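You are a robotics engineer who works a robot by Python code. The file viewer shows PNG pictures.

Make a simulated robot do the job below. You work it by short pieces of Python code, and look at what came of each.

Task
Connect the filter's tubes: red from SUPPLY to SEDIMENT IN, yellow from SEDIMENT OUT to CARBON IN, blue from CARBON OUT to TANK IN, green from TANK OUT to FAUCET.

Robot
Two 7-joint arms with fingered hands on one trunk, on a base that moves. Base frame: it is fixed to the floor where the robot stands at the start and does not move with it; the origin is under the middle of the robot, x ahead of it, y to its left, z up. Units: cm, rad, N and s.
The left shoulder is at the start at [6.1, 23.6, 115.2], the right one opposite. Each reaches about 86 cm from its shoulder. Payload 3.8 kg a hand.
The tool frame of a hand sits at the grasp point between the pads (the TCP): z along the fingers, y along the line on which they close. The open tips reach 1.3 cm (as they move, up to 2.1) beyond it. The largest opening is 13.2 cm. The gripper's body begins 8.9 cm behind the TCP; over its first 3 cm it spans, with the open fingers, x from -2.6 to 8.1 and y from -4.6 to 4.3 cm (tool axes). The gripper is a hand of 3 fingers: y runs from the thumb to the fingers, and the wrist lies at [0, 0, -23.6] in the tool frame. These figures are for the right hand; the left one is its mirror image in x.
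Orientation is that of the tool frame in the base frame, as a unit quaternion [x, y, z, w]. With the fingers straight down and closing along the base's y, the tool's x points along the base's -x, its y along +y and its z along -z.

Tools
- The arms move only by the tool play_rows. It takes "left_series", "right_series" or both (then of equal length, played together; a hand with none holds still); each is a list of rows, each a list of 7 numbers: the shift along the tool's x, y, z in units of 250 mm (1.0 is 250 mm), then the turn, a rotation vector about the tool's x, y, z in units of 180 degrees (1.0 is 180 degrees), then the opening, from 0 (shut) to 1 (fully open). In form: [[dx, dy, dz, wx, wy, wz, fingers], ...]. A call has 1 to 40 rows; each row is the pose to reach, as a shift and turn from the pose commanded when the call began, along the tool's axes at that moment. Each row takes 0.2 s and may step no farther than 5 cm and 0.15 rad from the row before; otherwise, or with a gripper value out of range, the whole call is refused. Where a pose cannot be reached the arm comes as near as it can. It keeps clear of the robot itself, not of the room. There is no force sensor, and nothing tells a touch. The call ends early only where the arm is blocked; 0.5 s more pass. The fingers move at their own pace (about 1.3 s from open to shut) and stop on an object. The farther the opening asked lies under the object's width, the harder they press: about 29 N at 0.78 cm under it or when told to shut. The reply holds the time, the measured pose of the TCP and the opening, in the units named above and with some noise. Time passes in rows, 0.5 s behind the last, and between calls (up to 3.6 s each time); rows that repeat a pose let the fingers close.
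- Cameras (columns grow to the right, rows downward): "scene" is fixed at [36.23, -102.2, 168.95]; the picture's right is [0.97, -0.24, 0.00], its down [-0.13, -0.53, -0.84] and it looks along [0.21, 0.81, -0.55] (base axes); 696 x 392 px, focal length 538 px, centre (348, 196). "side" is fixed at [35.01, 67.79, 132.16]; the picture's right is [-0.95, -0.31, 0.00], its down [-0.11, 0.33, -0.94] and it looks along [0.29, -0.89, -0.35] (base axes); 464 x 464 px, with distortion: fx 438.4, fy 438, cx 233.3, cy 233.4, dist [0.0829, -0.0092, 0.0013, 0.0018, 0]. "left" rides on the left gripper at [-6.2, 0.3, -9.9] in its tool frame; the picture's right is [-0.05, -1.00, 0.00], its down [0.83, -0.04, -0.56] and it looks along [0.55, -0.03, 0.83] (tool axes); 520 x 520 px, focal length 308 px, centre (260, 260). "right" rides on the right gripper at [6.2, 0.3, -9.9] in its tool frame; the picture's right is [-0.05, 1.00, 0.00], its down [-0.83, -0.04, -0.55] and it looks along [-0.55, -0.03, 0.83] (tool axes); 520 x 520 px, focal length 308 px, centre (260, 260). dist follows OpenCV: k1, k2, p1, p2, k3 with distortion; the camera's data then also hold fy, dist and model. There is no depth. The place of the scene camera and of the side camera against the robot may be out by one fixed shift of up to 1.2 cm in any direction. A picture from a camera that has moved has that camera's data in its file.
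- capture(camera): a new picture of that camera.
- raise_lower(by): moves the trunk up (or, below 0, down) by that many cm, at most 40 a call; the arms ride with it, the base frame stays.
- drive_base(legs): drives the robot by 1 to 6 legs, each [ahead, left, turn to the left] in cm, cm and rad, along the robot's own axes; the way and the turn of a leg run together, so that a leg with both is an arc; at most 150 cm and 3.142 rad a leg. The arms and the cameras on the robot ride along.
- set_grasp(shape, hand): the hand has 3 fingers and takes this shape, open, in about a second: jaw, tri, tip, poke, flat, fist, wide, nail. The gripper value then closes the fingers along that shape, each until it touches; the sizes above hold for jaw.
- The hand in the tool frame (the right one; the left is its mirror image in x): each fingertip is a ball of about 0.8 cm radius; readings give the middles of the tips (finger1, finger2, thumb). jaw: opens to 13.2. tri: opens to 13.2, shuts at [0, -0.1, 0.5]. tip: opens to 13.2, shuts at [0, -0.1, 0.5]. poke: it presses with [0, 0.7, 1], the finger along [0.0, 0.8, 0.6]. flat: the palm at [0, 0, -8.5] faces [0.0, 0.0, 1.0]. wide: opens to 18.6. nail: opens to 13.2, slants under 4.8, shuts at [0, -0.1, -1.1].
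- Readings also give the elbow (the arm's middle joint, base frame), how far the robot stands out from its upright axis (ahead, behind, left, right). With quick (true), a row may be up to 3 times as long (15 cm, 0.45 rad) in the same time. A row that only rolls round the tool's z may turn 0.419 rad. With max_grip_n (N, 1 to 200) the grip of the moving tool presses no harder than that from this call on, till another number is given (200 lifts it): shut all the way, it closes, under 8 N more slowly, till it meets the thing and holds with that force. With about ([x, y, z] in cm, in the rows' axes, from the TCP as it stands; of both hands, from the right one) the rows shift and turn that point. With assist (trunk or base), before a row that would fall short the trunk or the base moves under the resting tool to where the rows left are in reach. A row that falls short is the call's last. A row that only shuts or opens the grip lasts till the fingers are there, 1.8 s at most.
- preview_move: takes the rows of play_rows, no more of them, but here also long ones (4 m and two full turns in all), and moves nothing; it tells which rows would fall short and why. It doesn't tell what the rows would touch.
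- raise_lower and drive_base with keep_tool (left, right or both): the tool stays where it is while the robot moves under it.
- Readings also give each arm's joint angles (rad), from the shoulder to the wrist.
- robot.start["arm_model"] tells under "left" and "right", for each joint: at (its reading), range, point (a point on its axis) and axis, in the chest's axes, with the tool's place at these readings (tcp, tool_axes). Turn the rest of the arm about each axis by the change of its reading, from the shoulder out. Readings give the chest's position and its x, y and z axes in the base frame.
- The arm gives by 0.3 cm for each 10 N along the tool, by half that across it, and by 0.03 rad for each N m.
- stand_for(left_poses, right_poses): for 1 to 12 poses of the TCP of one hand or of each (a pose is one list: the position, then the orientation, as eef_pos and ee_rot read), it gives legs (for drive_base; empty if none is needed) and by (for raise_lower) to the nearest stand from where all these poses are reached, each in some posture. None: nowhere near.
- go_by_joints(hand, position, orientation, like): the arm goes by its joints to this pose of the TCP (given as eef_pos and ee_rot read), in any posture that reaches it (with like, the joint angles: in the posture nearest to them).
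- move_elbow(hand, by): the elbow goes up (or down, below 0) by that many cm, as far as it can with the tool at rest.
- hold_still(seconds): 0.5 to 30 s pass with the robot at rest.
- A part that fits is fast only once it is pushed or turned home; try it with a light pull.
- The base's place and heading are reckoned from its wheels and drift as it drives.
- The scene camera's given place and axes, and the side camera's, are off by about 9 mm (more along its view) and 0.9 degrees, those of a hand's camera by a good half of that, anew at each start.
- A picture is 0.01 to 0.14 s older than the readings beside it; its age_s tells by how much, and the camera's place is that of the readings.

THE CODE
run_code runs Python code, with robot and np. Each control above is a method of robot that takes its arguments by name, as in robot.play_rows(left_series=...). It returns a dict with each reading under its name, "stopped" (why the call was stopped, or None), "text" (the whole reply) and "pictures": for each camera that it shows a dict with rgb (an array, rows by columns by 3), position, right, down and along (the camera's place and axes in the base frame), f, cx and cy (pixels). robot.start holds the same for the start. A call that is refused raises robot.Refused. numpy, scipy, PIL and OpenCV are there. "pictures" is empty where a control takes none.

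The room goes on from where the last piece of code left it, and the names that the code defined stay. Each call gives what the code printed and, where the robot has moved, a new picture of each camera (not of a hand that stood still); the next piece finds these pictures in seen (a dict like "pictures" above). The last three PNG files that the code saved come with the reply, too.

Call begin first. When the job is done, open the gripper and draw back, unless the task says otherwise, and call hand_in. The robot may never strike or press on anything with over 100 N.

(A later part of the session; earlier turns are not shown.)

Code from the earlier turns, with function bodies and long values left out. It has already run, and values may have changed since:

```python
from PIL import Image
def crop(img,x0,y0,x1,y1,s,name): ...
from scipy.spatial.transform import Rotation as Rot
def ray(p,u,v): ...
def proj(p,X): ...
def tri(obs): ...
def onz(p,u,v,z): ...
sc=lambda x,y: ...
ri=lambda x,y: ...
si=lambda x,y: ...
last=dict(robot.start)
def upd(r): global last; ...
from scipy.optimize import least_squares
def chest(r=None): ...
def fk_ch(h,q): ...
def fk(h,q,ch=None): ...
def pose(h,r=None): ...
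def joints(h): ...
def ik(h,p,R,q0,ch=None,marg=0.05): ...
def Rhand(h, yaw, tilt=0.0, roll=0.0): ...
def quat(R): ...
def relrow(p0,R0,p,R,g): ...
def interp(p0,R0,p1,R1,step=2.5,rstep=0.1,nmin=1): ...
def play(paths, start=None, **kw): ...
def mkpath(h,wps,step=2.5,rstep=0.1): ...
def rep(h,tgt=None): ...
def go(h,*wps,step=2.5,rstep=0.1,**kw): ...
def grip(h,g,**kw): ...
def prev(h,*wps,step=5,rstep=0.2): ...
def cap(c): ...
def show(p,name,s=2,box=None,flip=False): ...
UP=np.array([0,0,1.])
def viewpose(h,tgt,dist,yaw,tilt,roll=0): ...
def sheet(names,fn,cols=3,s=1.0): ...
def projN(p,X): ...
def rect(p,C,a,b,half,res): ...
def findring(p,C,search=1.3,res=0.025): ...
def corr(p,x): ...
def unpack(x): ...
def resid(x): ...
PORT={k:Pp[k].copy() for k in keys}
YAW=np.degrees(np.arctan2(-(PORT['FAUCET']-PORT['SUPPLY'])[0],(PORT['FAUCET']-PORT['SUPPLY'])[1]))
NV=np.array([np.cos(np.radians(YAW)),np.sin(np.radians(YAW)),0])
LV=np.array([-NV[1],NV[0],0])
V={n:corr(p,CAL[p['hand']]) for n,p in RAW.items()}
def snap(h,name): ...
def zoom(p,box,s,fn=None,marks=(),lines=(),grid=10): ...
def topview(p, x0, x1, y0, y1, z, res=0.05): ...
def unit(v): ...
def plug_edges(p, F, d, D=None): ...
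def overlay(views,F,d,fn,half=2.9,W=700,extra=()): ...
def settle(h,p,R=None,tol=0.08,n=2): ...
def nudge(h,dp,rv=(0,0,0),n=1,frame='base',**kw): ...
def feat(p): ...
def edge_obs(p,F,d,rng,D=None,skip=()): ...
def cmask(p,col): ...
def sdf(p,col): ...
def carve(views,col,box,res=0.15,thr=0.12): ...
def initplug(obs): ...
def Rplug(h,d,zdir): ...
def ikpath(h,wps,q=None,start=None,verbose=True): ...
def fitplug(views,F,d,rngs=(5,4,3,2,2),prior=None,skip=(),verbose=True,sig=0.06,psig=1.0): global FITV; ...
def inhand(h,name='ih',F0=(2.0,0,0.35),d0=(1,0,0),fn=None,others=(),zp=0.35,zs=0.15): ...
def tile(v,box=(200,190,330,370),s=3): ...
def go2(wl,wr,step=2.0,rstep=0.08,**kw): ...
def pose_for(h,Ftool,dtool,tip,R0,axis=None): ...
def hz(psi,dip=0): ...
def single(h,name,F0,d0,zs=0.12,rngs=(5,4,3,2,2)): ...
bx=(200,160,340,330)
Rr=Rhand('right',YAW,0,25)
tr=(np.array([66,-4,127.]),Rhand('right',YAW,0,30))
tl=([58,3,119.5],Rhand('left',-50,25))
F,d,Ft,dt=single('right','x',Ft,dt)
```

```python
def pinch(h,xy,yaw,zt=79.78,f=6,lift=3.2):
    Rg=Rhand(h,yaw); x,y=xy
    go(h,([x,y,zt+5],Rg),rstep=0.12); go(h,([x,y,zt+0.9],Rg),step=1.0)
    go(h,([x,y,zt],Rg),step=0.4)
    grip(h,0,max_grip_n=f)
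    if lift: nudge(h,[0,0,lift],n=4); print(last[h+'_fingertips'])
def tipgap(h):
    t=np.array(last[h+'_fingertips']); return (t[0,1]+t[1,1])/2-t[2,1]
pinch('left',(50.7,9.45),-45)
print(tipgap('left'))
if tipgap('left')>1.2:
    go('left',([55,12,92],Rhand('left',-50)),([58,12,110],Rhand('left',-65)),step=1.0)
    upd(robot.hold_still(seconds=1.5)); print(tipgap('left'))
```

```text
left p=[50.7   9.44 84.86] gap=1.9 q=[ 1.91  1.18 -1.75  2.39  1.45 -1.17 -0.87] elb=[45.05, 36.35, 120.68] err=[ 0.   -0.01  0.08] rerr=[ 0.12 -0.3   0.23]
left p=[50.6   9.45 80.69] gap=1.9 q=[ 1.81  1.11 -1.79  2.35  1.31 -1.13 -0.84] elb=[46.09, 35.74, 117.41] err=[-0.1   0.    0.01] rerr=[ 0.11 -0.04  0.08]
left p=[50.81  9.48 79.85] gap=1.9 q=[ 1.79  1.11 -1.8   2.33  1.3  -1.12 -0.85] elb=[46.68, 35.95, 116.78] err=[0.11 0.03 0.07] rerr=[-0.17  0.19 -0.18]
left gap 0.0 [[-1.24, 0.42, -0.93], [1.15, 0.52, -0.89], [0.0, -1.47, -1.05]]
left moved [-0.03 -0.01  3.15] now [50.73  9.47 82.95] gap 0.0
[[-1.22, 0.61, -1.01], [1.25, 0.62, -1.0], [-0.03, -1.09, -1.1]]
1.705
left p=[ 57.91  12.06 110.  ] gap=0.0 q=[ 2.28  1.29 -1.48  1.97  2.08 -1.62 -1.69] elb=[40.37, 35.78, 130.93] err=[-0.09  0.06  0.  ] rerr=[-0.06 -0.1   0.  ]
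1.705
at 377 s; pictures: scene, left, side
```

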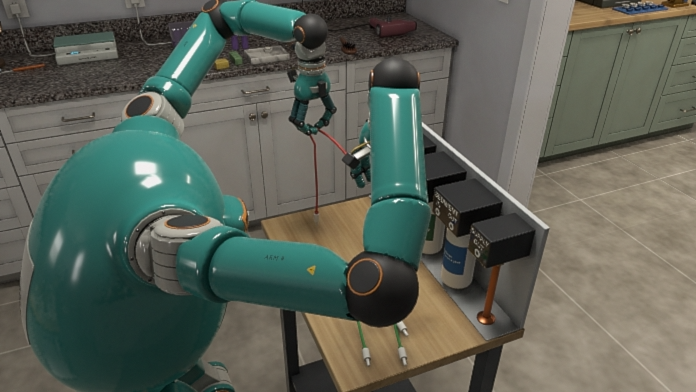

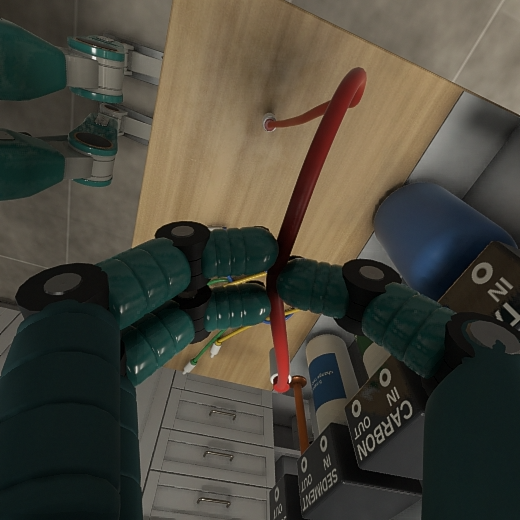

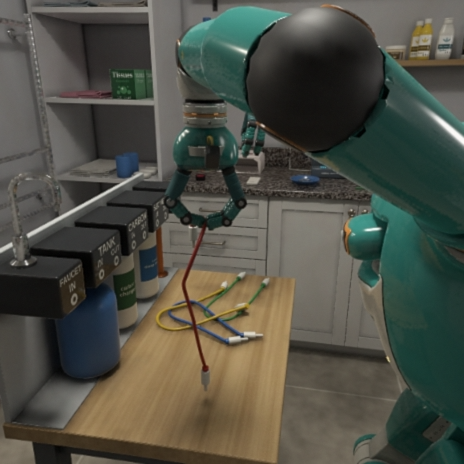

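```python
def Rv(h,d,c,phi=25):
    d=unit(d); c=np.array(c,float); c=unit(c-(c@d)*d); f=np.radians(phi)
    z=np.cos(f)*d-np.sin(f)*c; x=np.sin(f)*d+np.cos(f)*c
    if h=='left': x=-x
    return np.c_[x,np.cross(z,x),z]
def vtcp(F,d,R,Fx=1.65,yc=0.3): return np.array(F)-Fx*unit(d)-R@np.array([0,yc,0.45])
snap('left','h0'); o,rd=ray(V['h0'],282,386); B=o+rd*20.5; print(B)
d=np.array([0,0,-1.]); F=B+3.05*d
Rg=Rv('right',d,hz(-70)); tp=vtcp(F,d,Rg)
for roll in [0,30]:
    Ri=Rv('right',NV,np.cos(np.radians(roll))*UP-np.sin(np.radians(roll))*LV)
    pi_=vtcp(PORT['SUPPLY'],NV,Ri)
    print(roll); ikpath('right',[(tp+[0,-8,10],Rg),(tp,Rg),(np.array([70,-15,115.]),Ri),(pi_-6*NV,Ri),(pi_,Ri)])
```

```text
[ 63.76   3.25 107.97]
0
  ik [ 64.11  -4.83 116.98] q [ 1.88  0.75 -0.68  1.56  1.9  -1.8  -1.97] e 0.00 worst 0.00 elbow [ 61.3  -37.48 120.66] wrist [ 67.53 -14.22 138.39]
  ik [ 64.11   3.17 106.98] q [ 1.78  0.58 -0.82  1.55  1.72 -1.62 -1.97] e 0.00 worst 0.00 elbow [ 61.99 -32.69 115.63] wrist [ 67.53  -6.22 128.39]
  ik [ 70. -15. 115.] q [ 2.08  1.12 -1.25  2.46  0.87 -1.73 -2.95] e 0.00 worst 0.00 elbow [ 56.85 -46.69 126.86] wrist [ 48.79 -17.95 125.  ]
  ik [ 73.64 -29.   100.74] q [ 2.47  1.38 -2.52  2.46  0.14 -1.1  -2.5 ] e 2.38 worst 3.24 elbow [ 49.94 -53.37 130.96] wrist [ 54.9  -31.91 110.73]
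  ik [ 79.58 -28.17 100.74] q [ 2.44  1.32 -2.48  2.34  0.16 -1.04 -2.49] e 0.00 worst 3.24 elbow [ 51.25 -51.76 131.18] wrist [ 58.37 -31.13 110.73]
30
  ik [ 64.11  -4.83 116.98] q [ 1.88  0.75 -0.68  1.56  1.9  -1.8  -1.97] e 0.00 worst 0.00 elbow [ 61.3  -37.48 120.66] wrist [ 67.53 -14.22 138.39]
  ik [ 64.11   3.17 106.98] q [ 1.78  0.58 -0.82  1.55  1.72 -1.62 -1.97] e 0.00 worst 0.00 elbow [ 61.99 -32.69 115.63] wrist [ 67.53  -6.22 128.39]
  ik [ 70. -15. 115.] q [ 1.47  0.98 -0.57  2.46  0.69 -1.75 -2.95] e 1.61 worst 1.61 elbow [ 58.39 -48.06 111.84] wrist [ 50.84 -22.14 124.73]
  ik [ 73.65 -29.14 100.86] q [ 0.47  1.44 -0.24  2.46  0.36 -0.9  -2.95] e 0.76 worst 3.37 elbow [ 40.21 -64.01 108.66] wrist [ 53.9  -37.43 109.44]
  ik [ 79.6  -28.31 100.86] q [ 0.75  1.42 -0.49  2.3   0.38 -0.86 -2.95] e 0.00 worst 3.37 elbow [ 44.28 -62.2  109.31] wrist [ 59.08 -36.21 109.52]
at 377 s; pictures: none, as the robot has not moved
```

```python
r=upd(robot.drive_base(legs=[[-8,0,0]],keep_tool='both')); print(r['stopped'],r['robot x, y, heading']); rep('left'); rep('right'); print(tipgap('left'))
def ringobs(v,thr=0.85,search=1.0):
    out=[]
    for k,C in PORT.items():
        f=findring(v,C,search)
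        if f and f[1]>thr: out.append((k,f[0]))
    return out
def relocate(views):
    ob=[(v,k,uv) for v in views for k,uv in ringobs(v)]
    c0=np.mean(list(PORT.values()),0)
    tf=lambda x,P_:Rot.from_rotvec([0,0,x[3]]).apply(P_-c0)+c0+x[:3]
    s=least_squares(lambda x:np.r_[np.concatenate([(projN(v,tf(x,PORT[k]))-uv)/0.7 for v,k,uv in ob]),x[:3]/0.5,x[3]/0.005],np.zeros(4),loss='soft_l1')
    print('n',len(ob),'shift',s.x[:3],'deg',np.degrees(s.x[3]),'rms',np.sqrt(np.mean(s.fun[:-4]**2))*0.7)
    return {k:tf(s.x,P_) for k,P_ in PORT.items()},np.degrees(s.x[3])
p,R=viewpose('right',PORT['SED OUT'],25,YAW+5,25); go('right',(p,R)); snap('right','c1')
p,R=viewpose('right',PORT['SED IN'],28,YAW+45,35); go('right',(p,R)); snap('right','c2')
Pn,dy=relocate([V['c1'],V['c2'],snap('left','c3')])
```

```text
None [12.47, -11.98, 0.137]
left p=[ 57.95  12.08 109.96] gap=0.0 q=[ 2.21  1.15 -1.48  1.65  2.   -1.67 -1.87] elb=[36.09, 32.2, 129.74]
right p=[ 62.1  -23.98 116.01] gap=3.95 q=[ 1.78  1.22 -0.72  1.67  1.94 -1.83 -0.91] elb=[48.09, -52.35, 122.03]
1.705
right p=[ 68.98 -20.8  107.29] gap=3.95 q=[ 1.73  1.12 -0.91  1.88  1.38 -1.66 -0.53] elb=[49.89, -49.95, 119.16] err=[-0.    0.13  0.14] rerr=[ 0.23 -0.19 -0.09]
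right p=[ 69.91 -25.25 106.06] gap=3.95 q=[ 1.43  1.39 -0.72  1.87  1.67 -1.24 -1.5 ] elb=[43.75, -58.22, 117.11] err=[ 0.02 -0.11 -0.06] rerr=[-0.07  0.24  0.23]
n 10 shift [ 0.08 -0.13  0.06] deg -0.01754899110831931 rms 0.8046108496341138
at 383 s; pictures: scene, right, side
```

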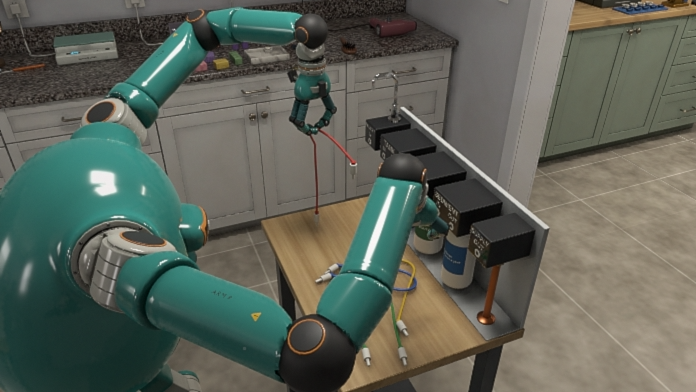

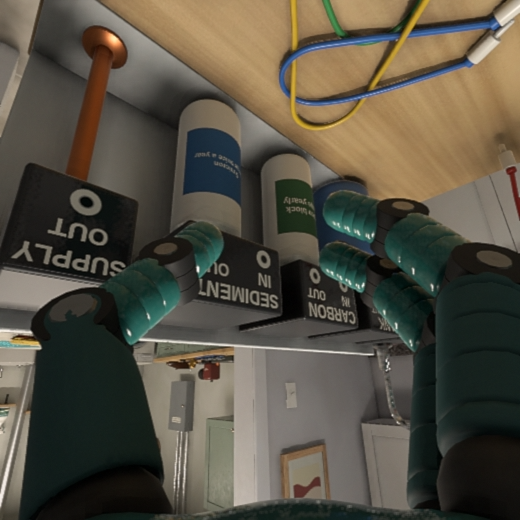

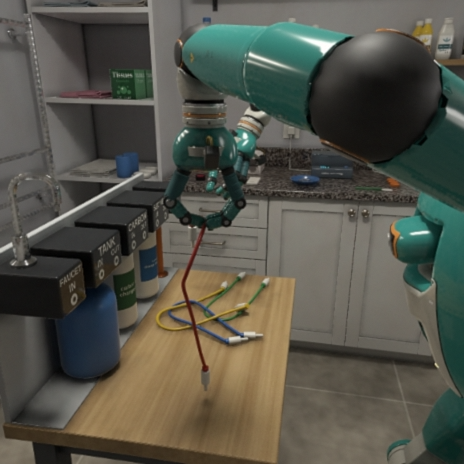

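```python
PORT=Pn
go('left',([55,8,110],Rhand('left',-65,10)),step=1.0)
upd(robot.hold_still(seconds=1))
snap('left','h0'); B0=np.array([60,-2,107.])
p,R=viewpose('right',B0-[0,0,2],24,55,35); ikpath('right',[(p,R)]); go('right',(p,R)); snap('right','h1')
p,R=viewpose('right',B0-[0,0,2],22,112,25); ikpath('right',[(p,R)]); go('right',(p,R),rstep=0.12); snap('right','h2')
Image.fromarray(np.hstack([zoom(V['h1'],(180,160,360,340),3),zoom(V['h2'],(180,160,360,340),3),zoom(V['h0'],(190,270,370,450),3)])).save('a.png')
```

```text
left p=[ 54.97   7.8  109.91] gap=0.0 q=[ 2.18  1.24 -1.39  1.85  2.05 -1.49 -1.74] elb=[34.38, 34.46, 128.89] err=[-0.03 -0.2  -0.09] rerr=[-0.21 -0.07  0.01]
  ik [ 53.01 -11.26 109.14] q [ 1.73  1.14 -0.78  2.35  1.53 -1.42 -0.74] e 0.00 worst 0.00 elbow [ 49.55 -50.64 119.77] wrist [ 45.23 -22.36 128.5 ]
right p=[ 52.94 -11.24 109.07] gap=3.95 q=[ 1.72  1.13 -0.78  2.34  1.53 -1.42 -0.74] elb=[49.43, -50.65, 119.57] err=[-0.07  0.02 -0.07] rerr=[-0.24 -0.03  0.01]
  ik [ 63.03 -10.47 110.06] q [ 1.76  0.86 -0.78  1.46  1.88 -1.73 -2.29] e 0.00 worst 0.00 elbow [ 53.   -42.53 117.87] wrist [ 66.78 -19.73 131.47]
right p=[ 63.01 -10.69 109.99] gap=3.95 q=[ 1.77  0.87 -0.81  1.46  1.9  -1.72 -2.3 ] elb=[52.84, -42.59, 118.06] err=[-0.02 -0.22 -0.07] rerr=[-0.15  0.26  0.46]
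at 391 s; pictures: scene, right, left, side, a.png
```

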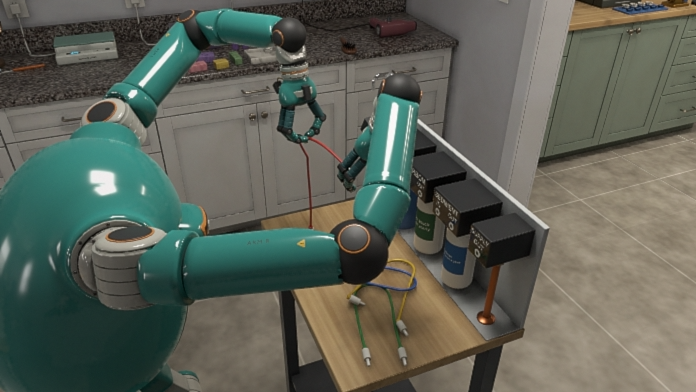

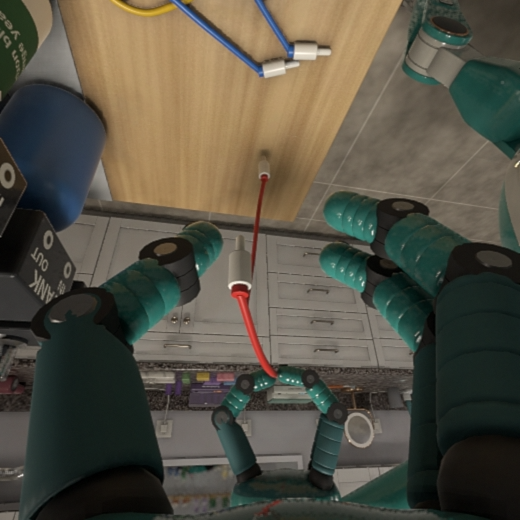

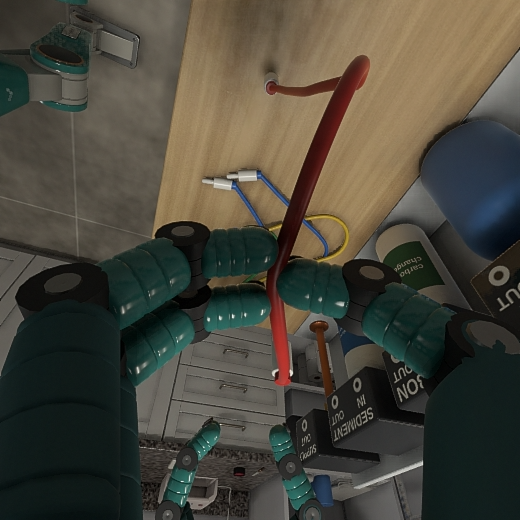

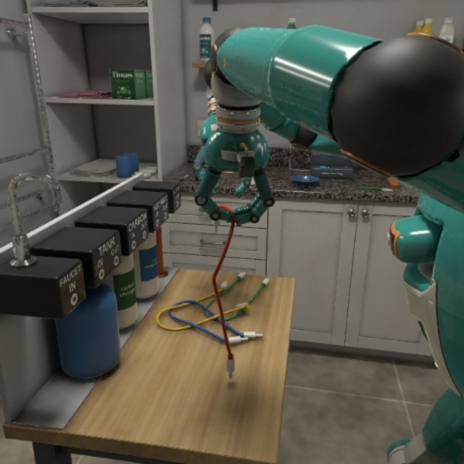

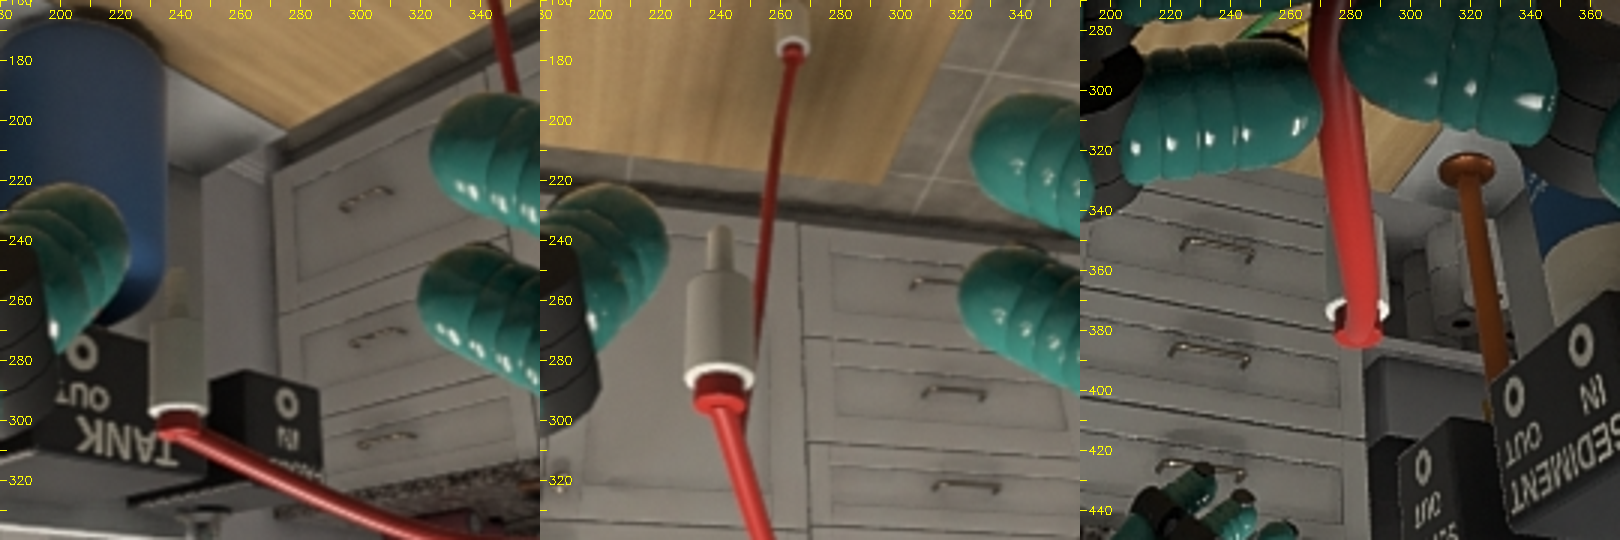

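```python
B,e=tri([(V['h1'],239.5,304.5),(V['h2'],240,294),(V['h0'],282.5,381.5)]); print(B,e)
d=np.array([0,0,-1.]); F=B+3.05*d
vert=lambda F,d:[d[0]/0.02,d[1]/0.02]
F,d=fitplug([V['h2'],V['h1'],V['h0']],F,d,rngs=(4,3,2,2),sig=0.08,prior=vert,psig=0.15)
d=np.array([0,0,-1.]); c=hz(-62); Rg=Rv('right',d,c); tp=vtcp(F,d,Rg)
ikpath('right',[(tp+4*c,Rg),(tp,Rg)])
go('right',(tp+4*c,Rg),step=1.5); go('right',(tp+1*c,Rg),step=1.0); settle('right',tp,Rg)
upd(robot.hold_still(seconds=0.5))
snap('right','h5'); snap('left','h6'); p,R=pose('right')
F,d=fitplug([V['h5'],V['h1'],V['h6']],F,d,rngs=(6,4,3,2,2),sig=[0.01,0.08,0.08],prior=vert,psig=0.2); overlay([FITV[0],FITV[2]],F,d,'a.png',half=4,W=700,extra=[p+R@np.array(t) for t in last['right_fingertips']])
print('grip point in tool',R.T@(F-1.65*d-p),R.T@d)
```

```text
[ 61.87  -2.79 108.58] [0.1, 0.06, 0.14]
fit F [ 61.94  -2.86 105.66] yaw -57.7 pitch -88.2 n [31, 27, 14] med px 0.14 off [ 0.05 -0.02  0.03 -0.05  0.06  0.08]
  ik [ 64.17  -6.41 107.72] q [ 1.79  0.73 -0.86  1.32  1.85 -1.71 -2.43] e 0.00 worst 0.00 elbow [ 53.85 -38.36 117.54] wrist [ 68.87 -15.24 129.13]
  ik [ 62.3   -2.88 107.72] q [ 1.82  0.67 -0.87  1.33  1.84 -1.67 -2.36] e 0.00 worst 0.00 elbow [ 54.04 -36.1  117.68] wrist [ 66.99 -11.7  129.13]
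right p=[ 64.14  -6.11 107.6 ] gap=3.95 q=[ 1.79  0.72 -0.85  1.31  1.84 -1.71 -2.42] elb=[54.12, -38.28, 117.13] err=[-0.03  0.3  -0.12] rerr=[ 0.01 -0.15 -0.46]
right p=[ 62.88  -3.9  107.94] gap=3.95 q=[ 1.81  0.68 -0.85  1.32  1.83 -1.7  -2.38] elb=[53.92, -36.52, 117.26] err=[ 0.12 -0.13  0.22] rerr=[ 0.05 -0.24 -0.06]
right p=[ 62.35  -2.77 107.59] gap=3.95 q=[ 1.81  0.65 -0.85  1.32  1.83 -1.7  -2.36] elb=[54.27, -35.62, 117.44] err=[ 0.05  0.11 -0.13] rerr=[-0.29  0.57  0.56]
fit F [ 62.01  -2.8  105.58] yaw -30.0 pitch -89.1 n [39, 26, 18] med px 0.20 off [ 0.    0.    0.   -0.11  0.14  0.05]
grip point in tool [0.01 0.33 0.38] [ 0.43 -0.02  0.9 ]
at 396 s; pictures: scene, right, side, a.png
```

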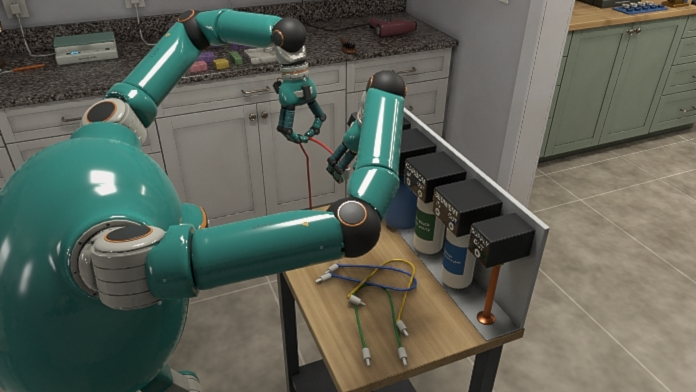

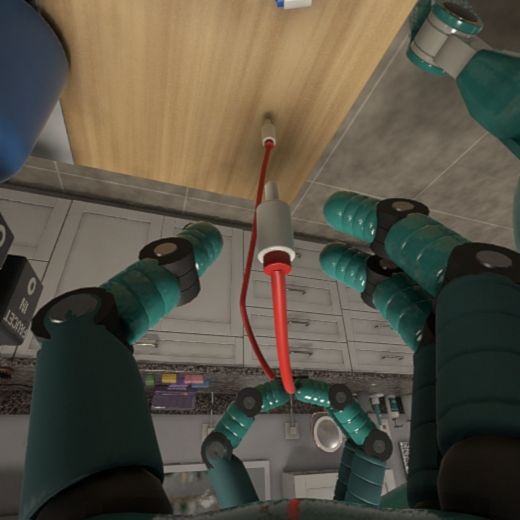

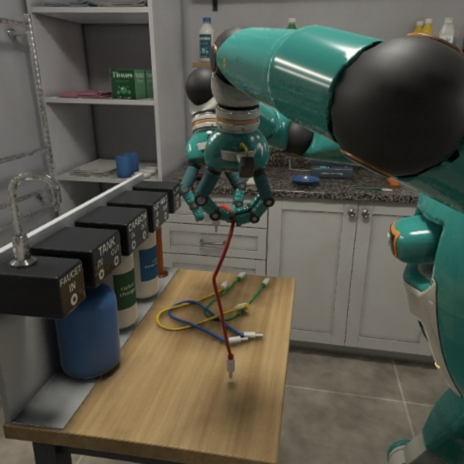

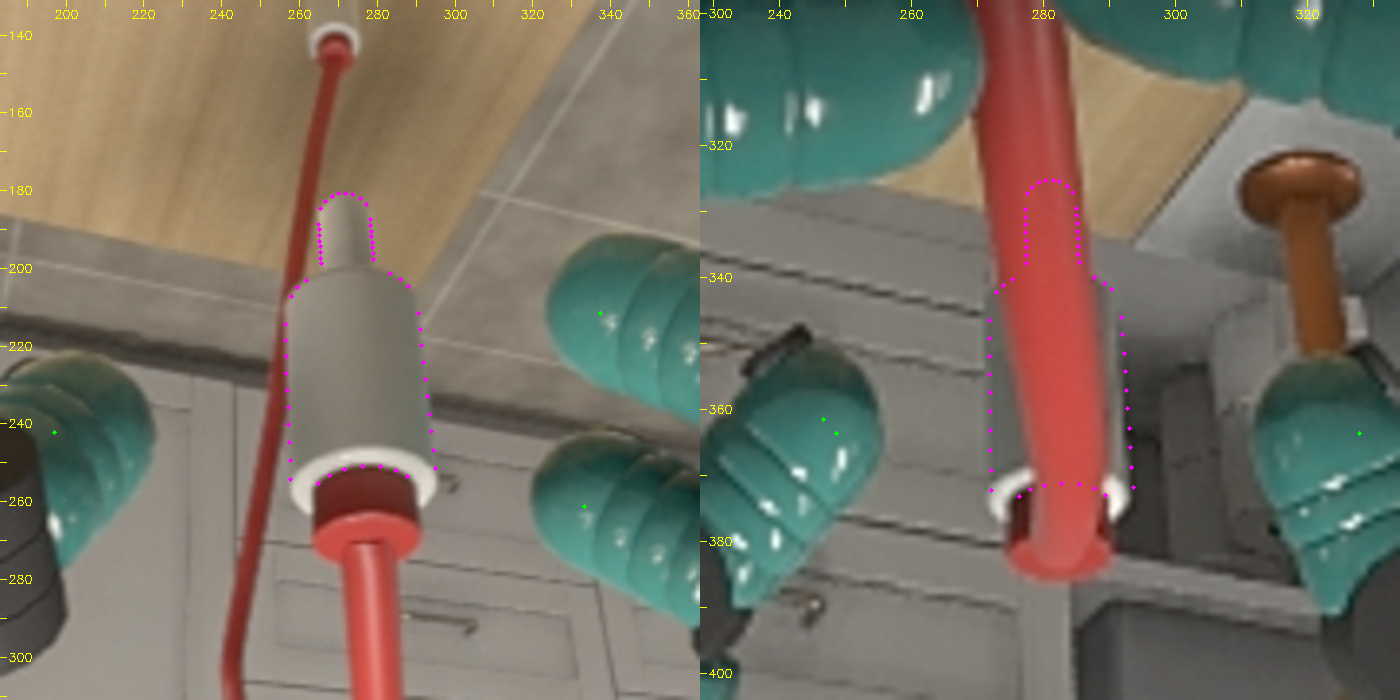

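```python
def vfit(h,Ft,dt,others=(),name='x',zs=0.12,ds=0.1,rngs=(5,4,3,2,2),fn=None):
    p,R=pose(h); v=snap(h,name); Ft=np.array(Ft,float); dt=unit(dt)
    F0=p+R@Ft; d0=R@dt; los=unit(F0-v['position']); e=unit(los-(los@d0)*d0)
    pr=(lambda F,d:[(F-F0)@los/zs,(d-d0)@e/ds]) if not others else None
    F,d=fitplug([v]+list(others),F0,d0,rngs=rngs,sig=[0.01]+[0.07]*len(others),verbose=bool(others),prior=pr,psig=0.4)
    Ft,dt=R.T@(F-p),R.T@d
    print(h,'F',Ft,'gp',Ft-1.5*dt,'phi %.1f side %.1f'%(np.degrees(np.arctan2(dt[0]*(1 if h=='right' else -1),dt[2])),np.degrees(np.arcsin(dt[1]))),'tip px',projN(v,F+1.6*d),'gap',last[h+'_finger_gap'],last[h+'_fingertips'])
    if fn: overlay(FITV,F,d,fn,half=3.2,W=520 if len(others)>1 else 640)
    return F,d,Ft,dt
nudge('right',[0,0,-0.22]); ims=[]; bx=(200,160,350,310)
p,R=pose('right'); Ft,dt=R.T@(F-p),R.T@d
grip('right',2.2/13.2)
F,d,Ft,dt=vfit('right',Ft,dt); tile(V['x'],bx)
grip('right',0,max_grip_n=6); upd(robot.hold_still(seconds=1))
F,d,Ft,dt=vfit('right',Ft,dt); tile(V['x'],bx)
grip('right',0,max_grip_n=12); upd(robot.hold_still(seconds=3))
F,d,Ft,dt=vfit('right',Ft,dt); tile(V['x'],bx)
Image.fromarray(np.hstack(ims)).save('a.png')
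```

```text
right moved [-0.15 -0.07 -0.26] now [ 62.2   -2.83 107.32] gap 3.95
right gap 2.17 [[1.21, 1.84, 0.44], [-1.19, 1.67, 0.43], [-0.06, -1.71, 0.23]]
right F [0.51 0.12 1.62] gp [-0.12  0.15  0.25] phi 24.9 side -1.0 tip px [273.11 185.9 ] gap 2.17 [[1.21, 1.84, 0.44], [-1.19, 1.67, 0.43], [-0.06, -1.71, 0.23]]
right gap 0.54 [[1.18, 1.03, 0.53], [-1.22, 1.08, 0.5], [-0.03, -1.08, 0.41]]
right F [0.54 0.18 1.62] gp [-0.05  0.26  0.25] phi 23.4 side -2.9 tip px [273.25 186.12] gap 0.51 [[1.18, 1.03, 0.53], [-1.22, 1.08, 0.5], [-0.03, -1.08, 0.41]]
right gap 0.5 [[1.18, 1.03, 0.53], [-1.22, 1.08, 0.5], [-0.03, -1.08, 0.41]]
right F [0.51 0.18 1.61] gp [-0.06  0.29  0.23] phi 22.2 side -4.2 tip px [272.49 187.37] gap 0.49 [[1.18, 1.03, 0.53], [-1.22, 1.02, 0.47], [-0.01, -1.02, 0.42]]
at 404 s; pictures: scene, right, side, a.png
```

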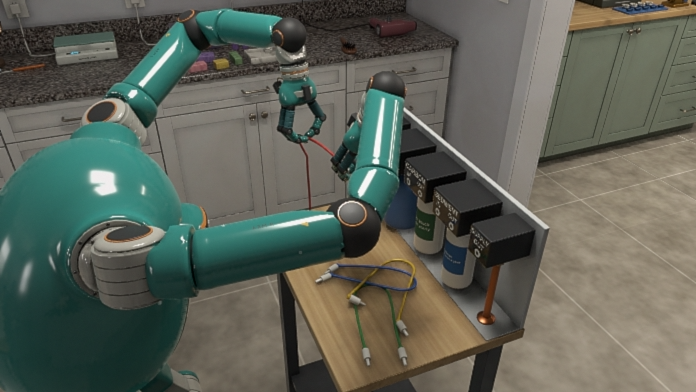

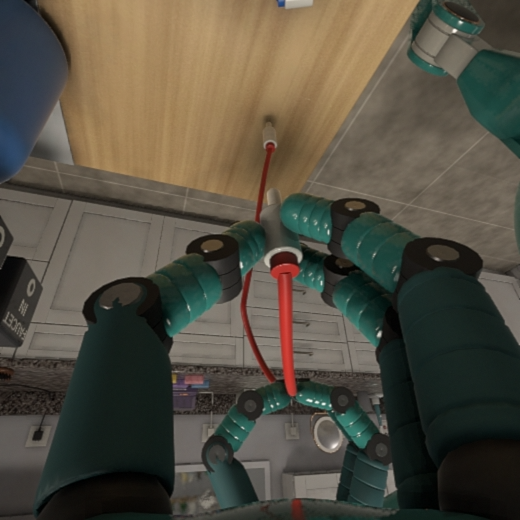

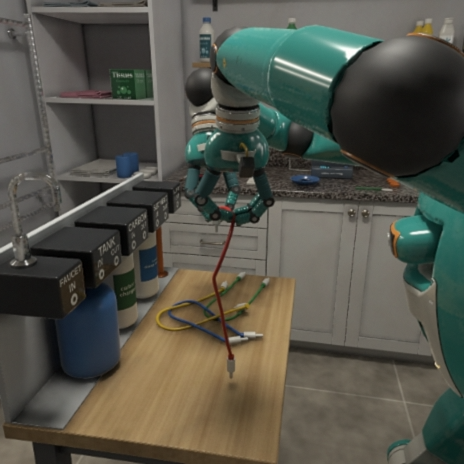

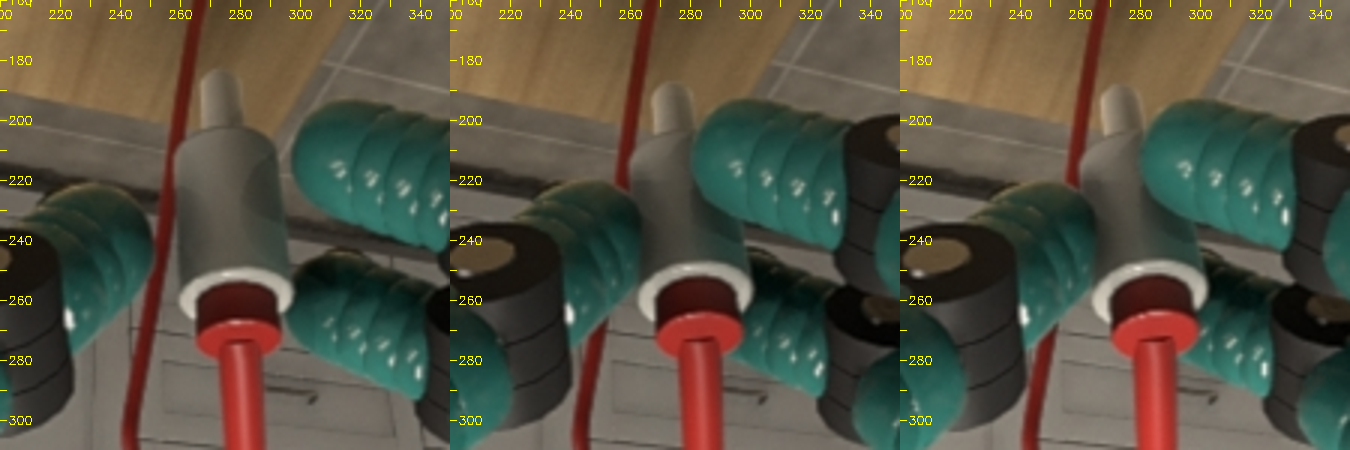

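```python
grip('right',2.4/13.2); nudge('right',[0,0,0.33]); ims=[]
F,d,Ft,dt=vfit('right',Ft+0.33*dt,dt); tile(V['x'],bx)
grip('right',0,max_grip_n=6); grip('right',0,max_grip_n=12); upd(robot.hold_still(seconds=1))
F,d,Ft,dt=vfit('right',Ft,dt); tile(V['x'],bx)
p0_,R0_=pose('right')
go('right',(p0_+1.0*c,None),(p0_-2.5*c,None),(p0_+[2.5,1.3,0],None),(p0_,None),step=0.6)
F,d,Ft,dt=vfit('right',Ft,dt); tile(V['x'],bx); print(tipgap('left'))
Image.fromarray(np.hstack(ims)).save('a.png')
```

```text
right gap 2.3 [[1.25, 2.04, 0.53], [-1.18, 1.98, 0.61], [-0.02, -2.1, 0.39]]
right moved [ 0.1  -0.02  0.36] now [ 62.31  -2.87 107.69] gap 2.31
right F [0.94 0.22 2.15] gp [0.34 0.24 0.78] phi 23.3 side -1.1 tip px [270.57 177.24] gap 2.31 [[1.25, 2.04, 0.53], [-1.24, 2.06, 0.63], [-0.02, -2.1, 0.39]]
right gap 0.45 [[1.2, 0.78, 0.52], [-1.22, 1.09, 0.48], [0.01, -1.21, 0.47]]
right gap 0.36 [[1.2, 0.76, 0.45], [-1.22, 1.21, 0.55], [-0.04, -0.96, 0.44]]
right F [ 0.68 -0.05  2.09] gp [0.34 0.32 0.68] phi 13.7 side -14.3 tip px [257.68 188.6 ] gap 0.36 [[1.2, 0.42, 0.4], [-1.22, 1.21, 0.55], [-0.04, -0.96, 0.44]]
right p=[ 62.19  -2.85 107.77] gap=0.0 q=[ 1.83  0.66 -0.87  1.32  1.84 -1.68 -2.36] elb=[53.84, -36.09, 117.47] err=[-0.12  0.    0.11] rerr=[0. 0. 0.]
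right F [0.72 0.16 2.11] gp [0.33 0.56 0.72] phi 15.7 side -15.5 tip px [261.51 183.02] gap 0.0 [[1.27, 0.16, 0.25], [-1.19, 1.26, 0.61], [0.01, -0.73, 0.23]]
1.705
at 413 s; pictures: scene, right, side, a.png
```

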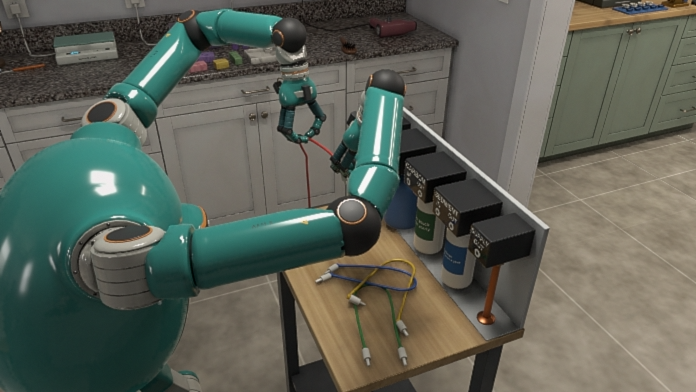

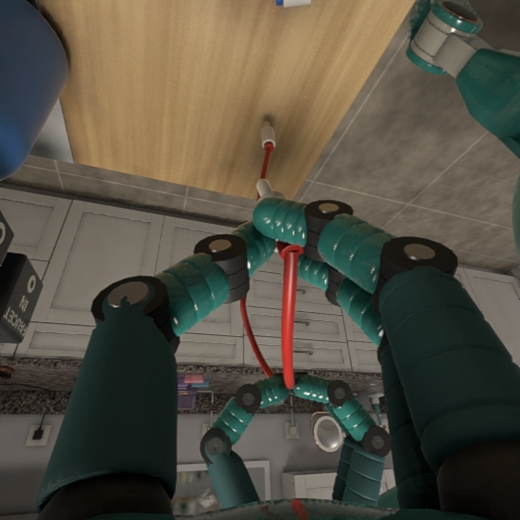

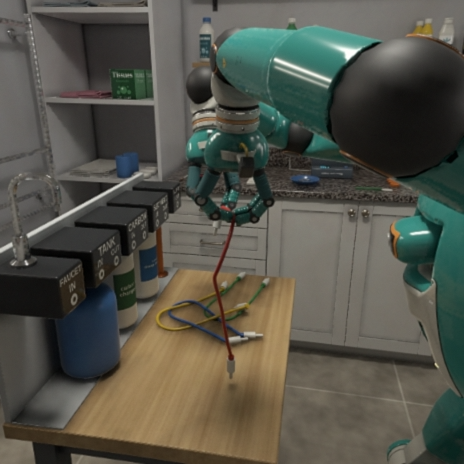

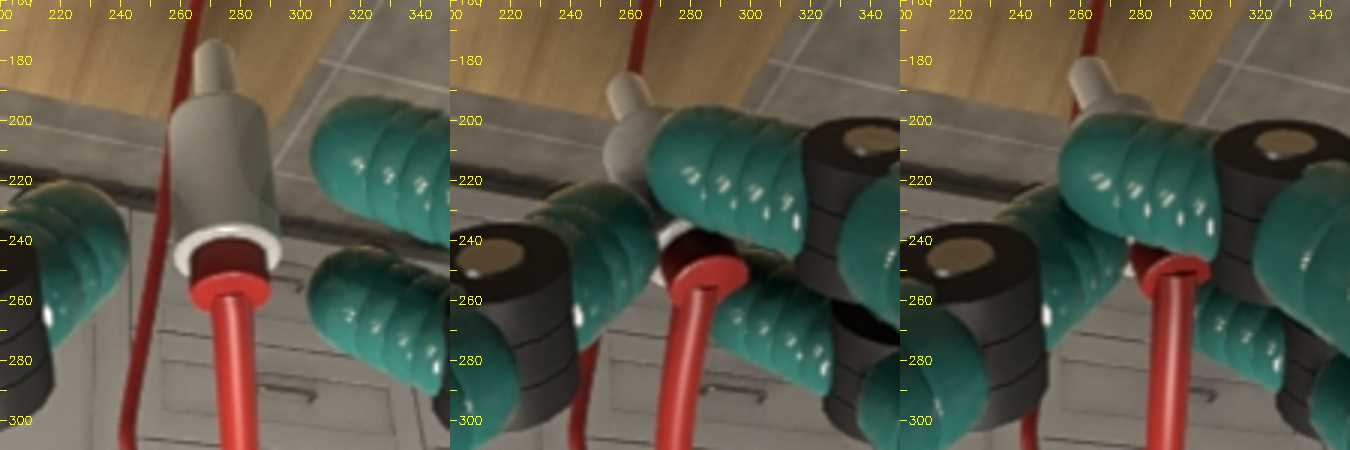

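```python
grip('right',3.2/13.2,max_grip_n=200); upd(robot.hold_still(seconds=1.5))
d=np.array([0,0,-1.]); F=np.array([62.0,-2.8,105.6])
Rg=Rv('right',d,c,13); tp=vtcp(F,d,Rg,1.4,0.25)
ikpath('right',[(tp,Rg)]); go('right',(tp,Rg),step=0.5,rstep=0.05); upd(robot.hold_still(seconds=1))
def checkhang(h,F,extra=(),Fx=1.4,fn=None):
    o='left' if h=='right' else 'right'
    snap(h,'h5'); snap(o,'h6'); p,R=pose(h); d=np.array([0,0,-1.])
    vs=[V['h5'],V['h6']]+list(extra)
    F,d2=fitplug(vs,F,d,rngs=(10,8,6,4,3,2,2),sig=[0.01]+[0.07]*(len(vs)-1),prior=vert,psig=0.3)
    if fn: overlay(FITV[:2],F,d2,fn,half=4,W=600,extra=[p+R@np.array(t) for t in last[h+'_fingertips']])
    gp=R.T@(F-Fx*d-p); print('grip point in tool',gp); return F,gp
F,gp=checkhang('right',F,fn='a.png')
```

```text
right gap 3.74 [[1.25, 3.5, 0.57], [-1.14, 2.34, 0.36], [-0.04, -2.54, 0.43]]
  ik [ 62.27  -2.77 107.44] q [ 1.92  0.61 -0.97  1.31  1.76 -1.76 -2.31] e 0.00 worst 0.00 elbow [ 53.94 -33.34 120.07] wrist [ 64.77  -7.47 130.46]
right p=[ 62.16  -2.79 107.34] gap=3.19 q=[ 1.92  0.61 -0.96  1.32  1.75 -1.76 -2.31] elb=[53.87, -33.43, 119.82] err=[-0.11 -0.02 -0.1 ] rerr=[ 0.46 -0.29  0.04]
fit F [ 62.16  -3.25 105.97] yaw 39.9 pitch -89.5 n [14, 9] med px 0.22 off [-0.    0.   -0.02  0.  ]
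grip point in tool [ 0.36  0.22 -0.13]
at 419 s; pictures: scene, right, side, a.png
```

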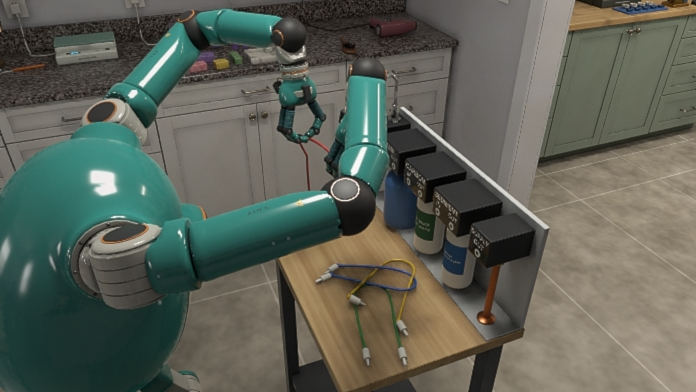

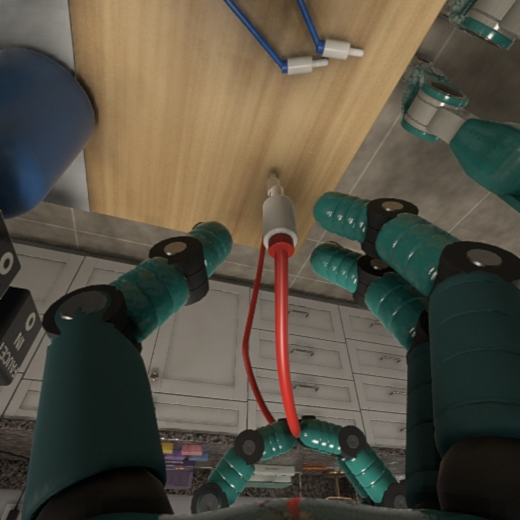

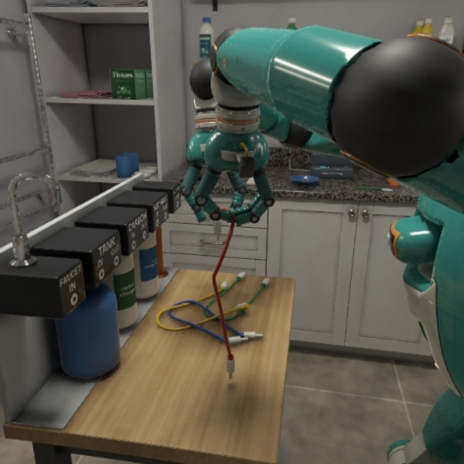

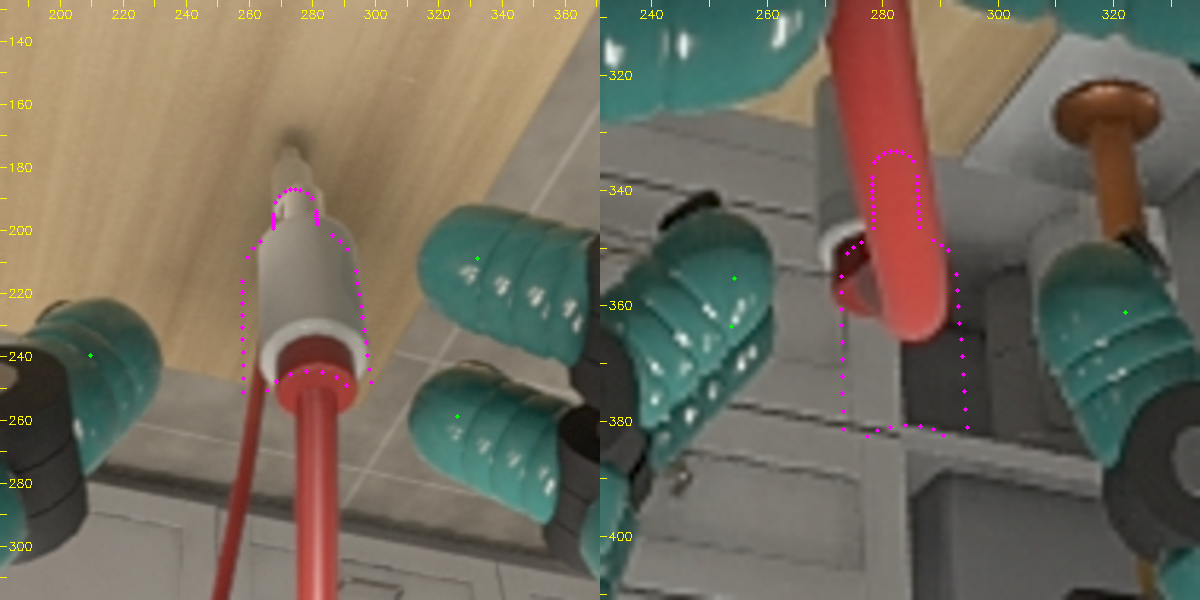

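```python
B,e=tri([(V['h5'],281.5,250.5),(V['h6'],278.3,357.5)]); print(B,e)
F=B+3.05*d
F,_=fitplug([V['h5'],V['h6']],F,d,rngs=(3,2,2),sig=[0.01,0.07],prior=vert,psig=0.15)
tp=vtcp(F,d,Rg,1.4,0.25); settle('right',tp,Rg); upd(robot.hold_still(seconds=0.5))
def checkhang(h,F,extra=(),Fx=1.4,fn=None,rngs=(4,3,2,2)):
    o='left' if h=='right' else 'right'
    snap(h,'h5'); snap(o,'h6'); p,R=pose(h); d=np.array([0,0,-1.])
    vs=[V['h5'],V['h6']]+list(extra)
    F,d2=fitplug(vs,F,d,rngs=rngs,sig=[0.01]+[0.07]*(len(vs)-1),prior=vert,psig=0.15)
    if fn: overlay(FITV[:2],F,d2,fn,half=4,W=600,extra=[p+R@np.array(t) for t in last[h+'_fingertips']])
    gp=R.T@(F-Fx*d-p); print('grip point in tool',gp); return F,gp
F,gp=checkhang('right',F,fn='a.png')
```

```text
[ 61.35  -2.36 107.03] [0.09, 0.09]
fit F [ 61.44  -2.3  104.04] yaw -22.4 pitch -89.6 n [31, 8] med px 0.23 off [ 0.    0.    0.08 -0.01]
right p=[ 61.65  -2.25 105.89] gap=3.19 q=[ 1.9   0.6  -0.97  1.34  1.74 -1.74 -2.29] elb=[54.16, -33.18, 119.08] err=[-0.06  0.02  0.01] rerr=[-0.04  0.01 -0.  ]
fit F [ 61.5   -2.34 104.01] yaw 1.0 pitch -89.1 n [40, 12] med px 0.19 off [ 0.   -0.    0.11 -0.02]
grip point in tool [0.12 0.19 0.46]
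at 421 s; pictures: scene, right, side, a.png
```

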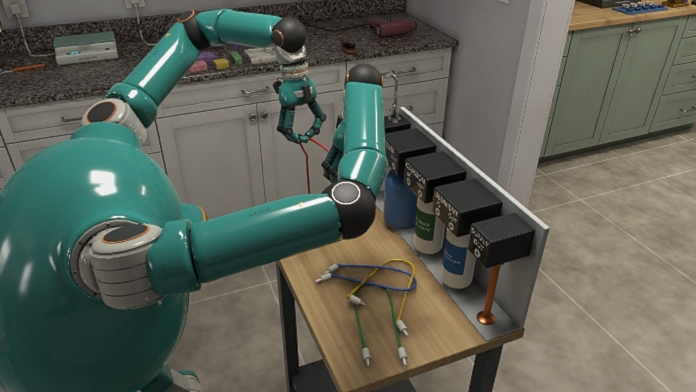

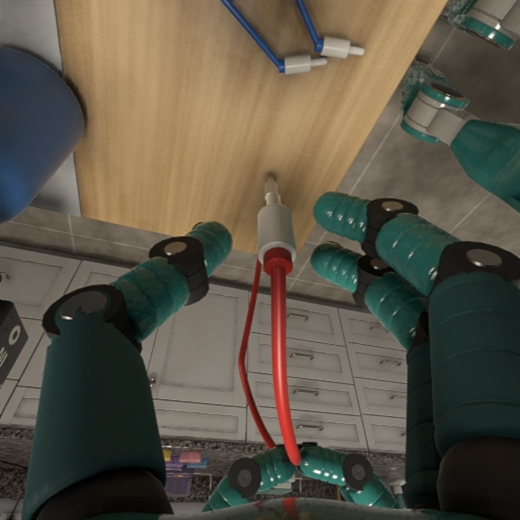

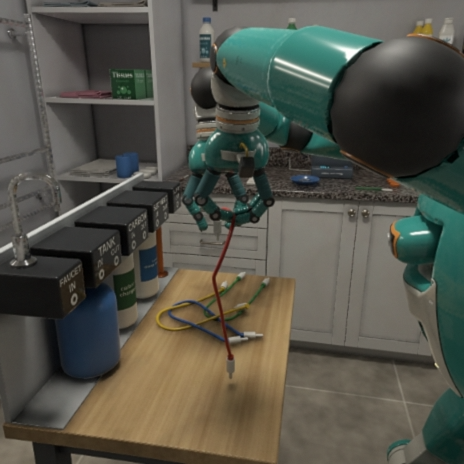

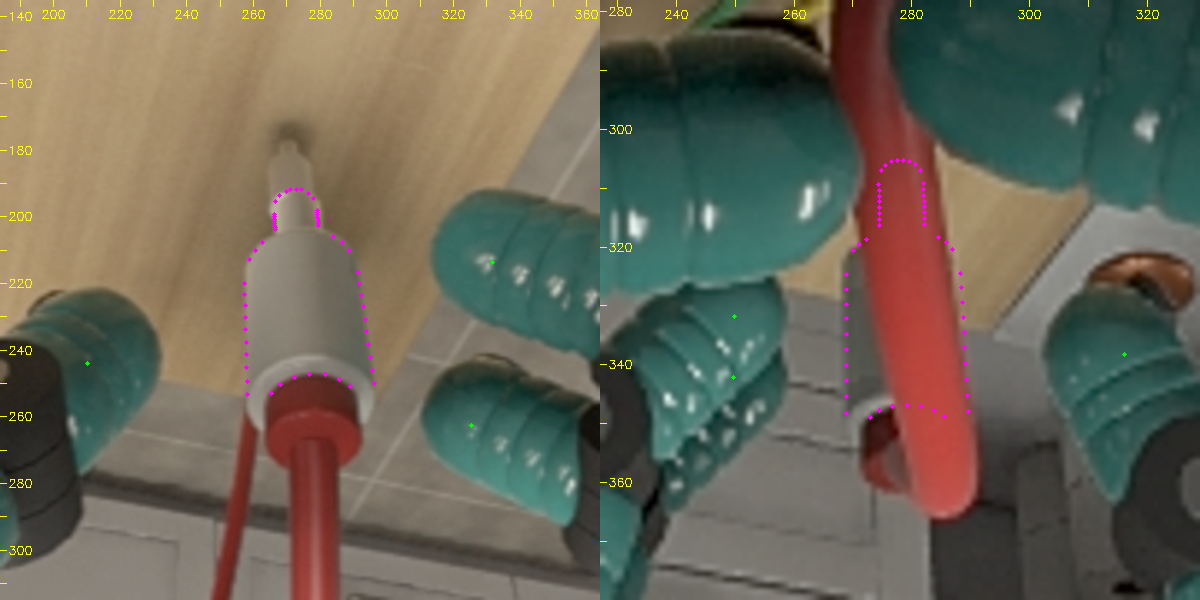

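```python
p,R=pose('right'); Ft,dt=R.T@(F-p),R.T@d; ims=[]
for g in [1.5,0.9,0.5,0.12]:
    grip('right',g/13.2); upd(robot.hold_still(seconds=1.0))
    F,d2,Ft,dt=vfit('right',Ft,dt); tile(V['x'],(215,170,335,300))
Image.fromarray(np.hstack(ims)).save('a.png')
```

```text
right gap 1.41 [[1.19, 1.71, 0.62], [-1.18, 1.47, 0.6], [0.01, -1.57, 0.45]]
right F [0.41 0.19 1.93] gp [0.04 0.22 0.48] phi 14.4 side -1.2 tip px [272.2  194.39] gap 1.32 [[1.19, 1.71, 0.62], [-1.18, 1.47, 0.6], [0.01, -1.71, 0.39]]
right gap 0.75 [[1.22, 0.92, 0.31], [-1.25, 0.47, 0.34], [0.01, -0.64, 0.1]]
right F [0.43 0.4  1.93] gp [0.06 0.59 0.49] phi 14.3 side -7.0 tip px [273.34 194.86] gap 0.9 [[1.2, 1.18, 0.4], [-1.24, 0.98, 0.43], [-0.02, -1.13, 0.35]]
right gap 0.54 [[1.18, 0.97, 0.35], [-1.27, 0.85, 0.35], [-0.04, -0.73, 0.25]]
right F [0.44 0.46 1.91] gp [0.1  0.76 0.48] phi 13.4 side -11.3 tip px [272.13 194.86] gap 0.2 [[1.13, 0.92, 0.53], [-1.21, 0.9, 0.48], [0.05, -0.94, 0.34]]
right gap 0.19 [[1.21, 0.91, 0.49], [-1.18, 0.86, 0.48], [0.03, -0.59, 0.19]]
right F [0.4  0.55 1.89] gp [0.04 0.85 0.47] phi 14.2 side -11.3 tip px [273.95 195.05] gap 0.0 [[1.29, 0.78, 0.55], [-1.17, 0.8, 0.58], [-0.06, -0.82, 0.32]]
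at 432 s; pictures: scene, right, side, a.png
```

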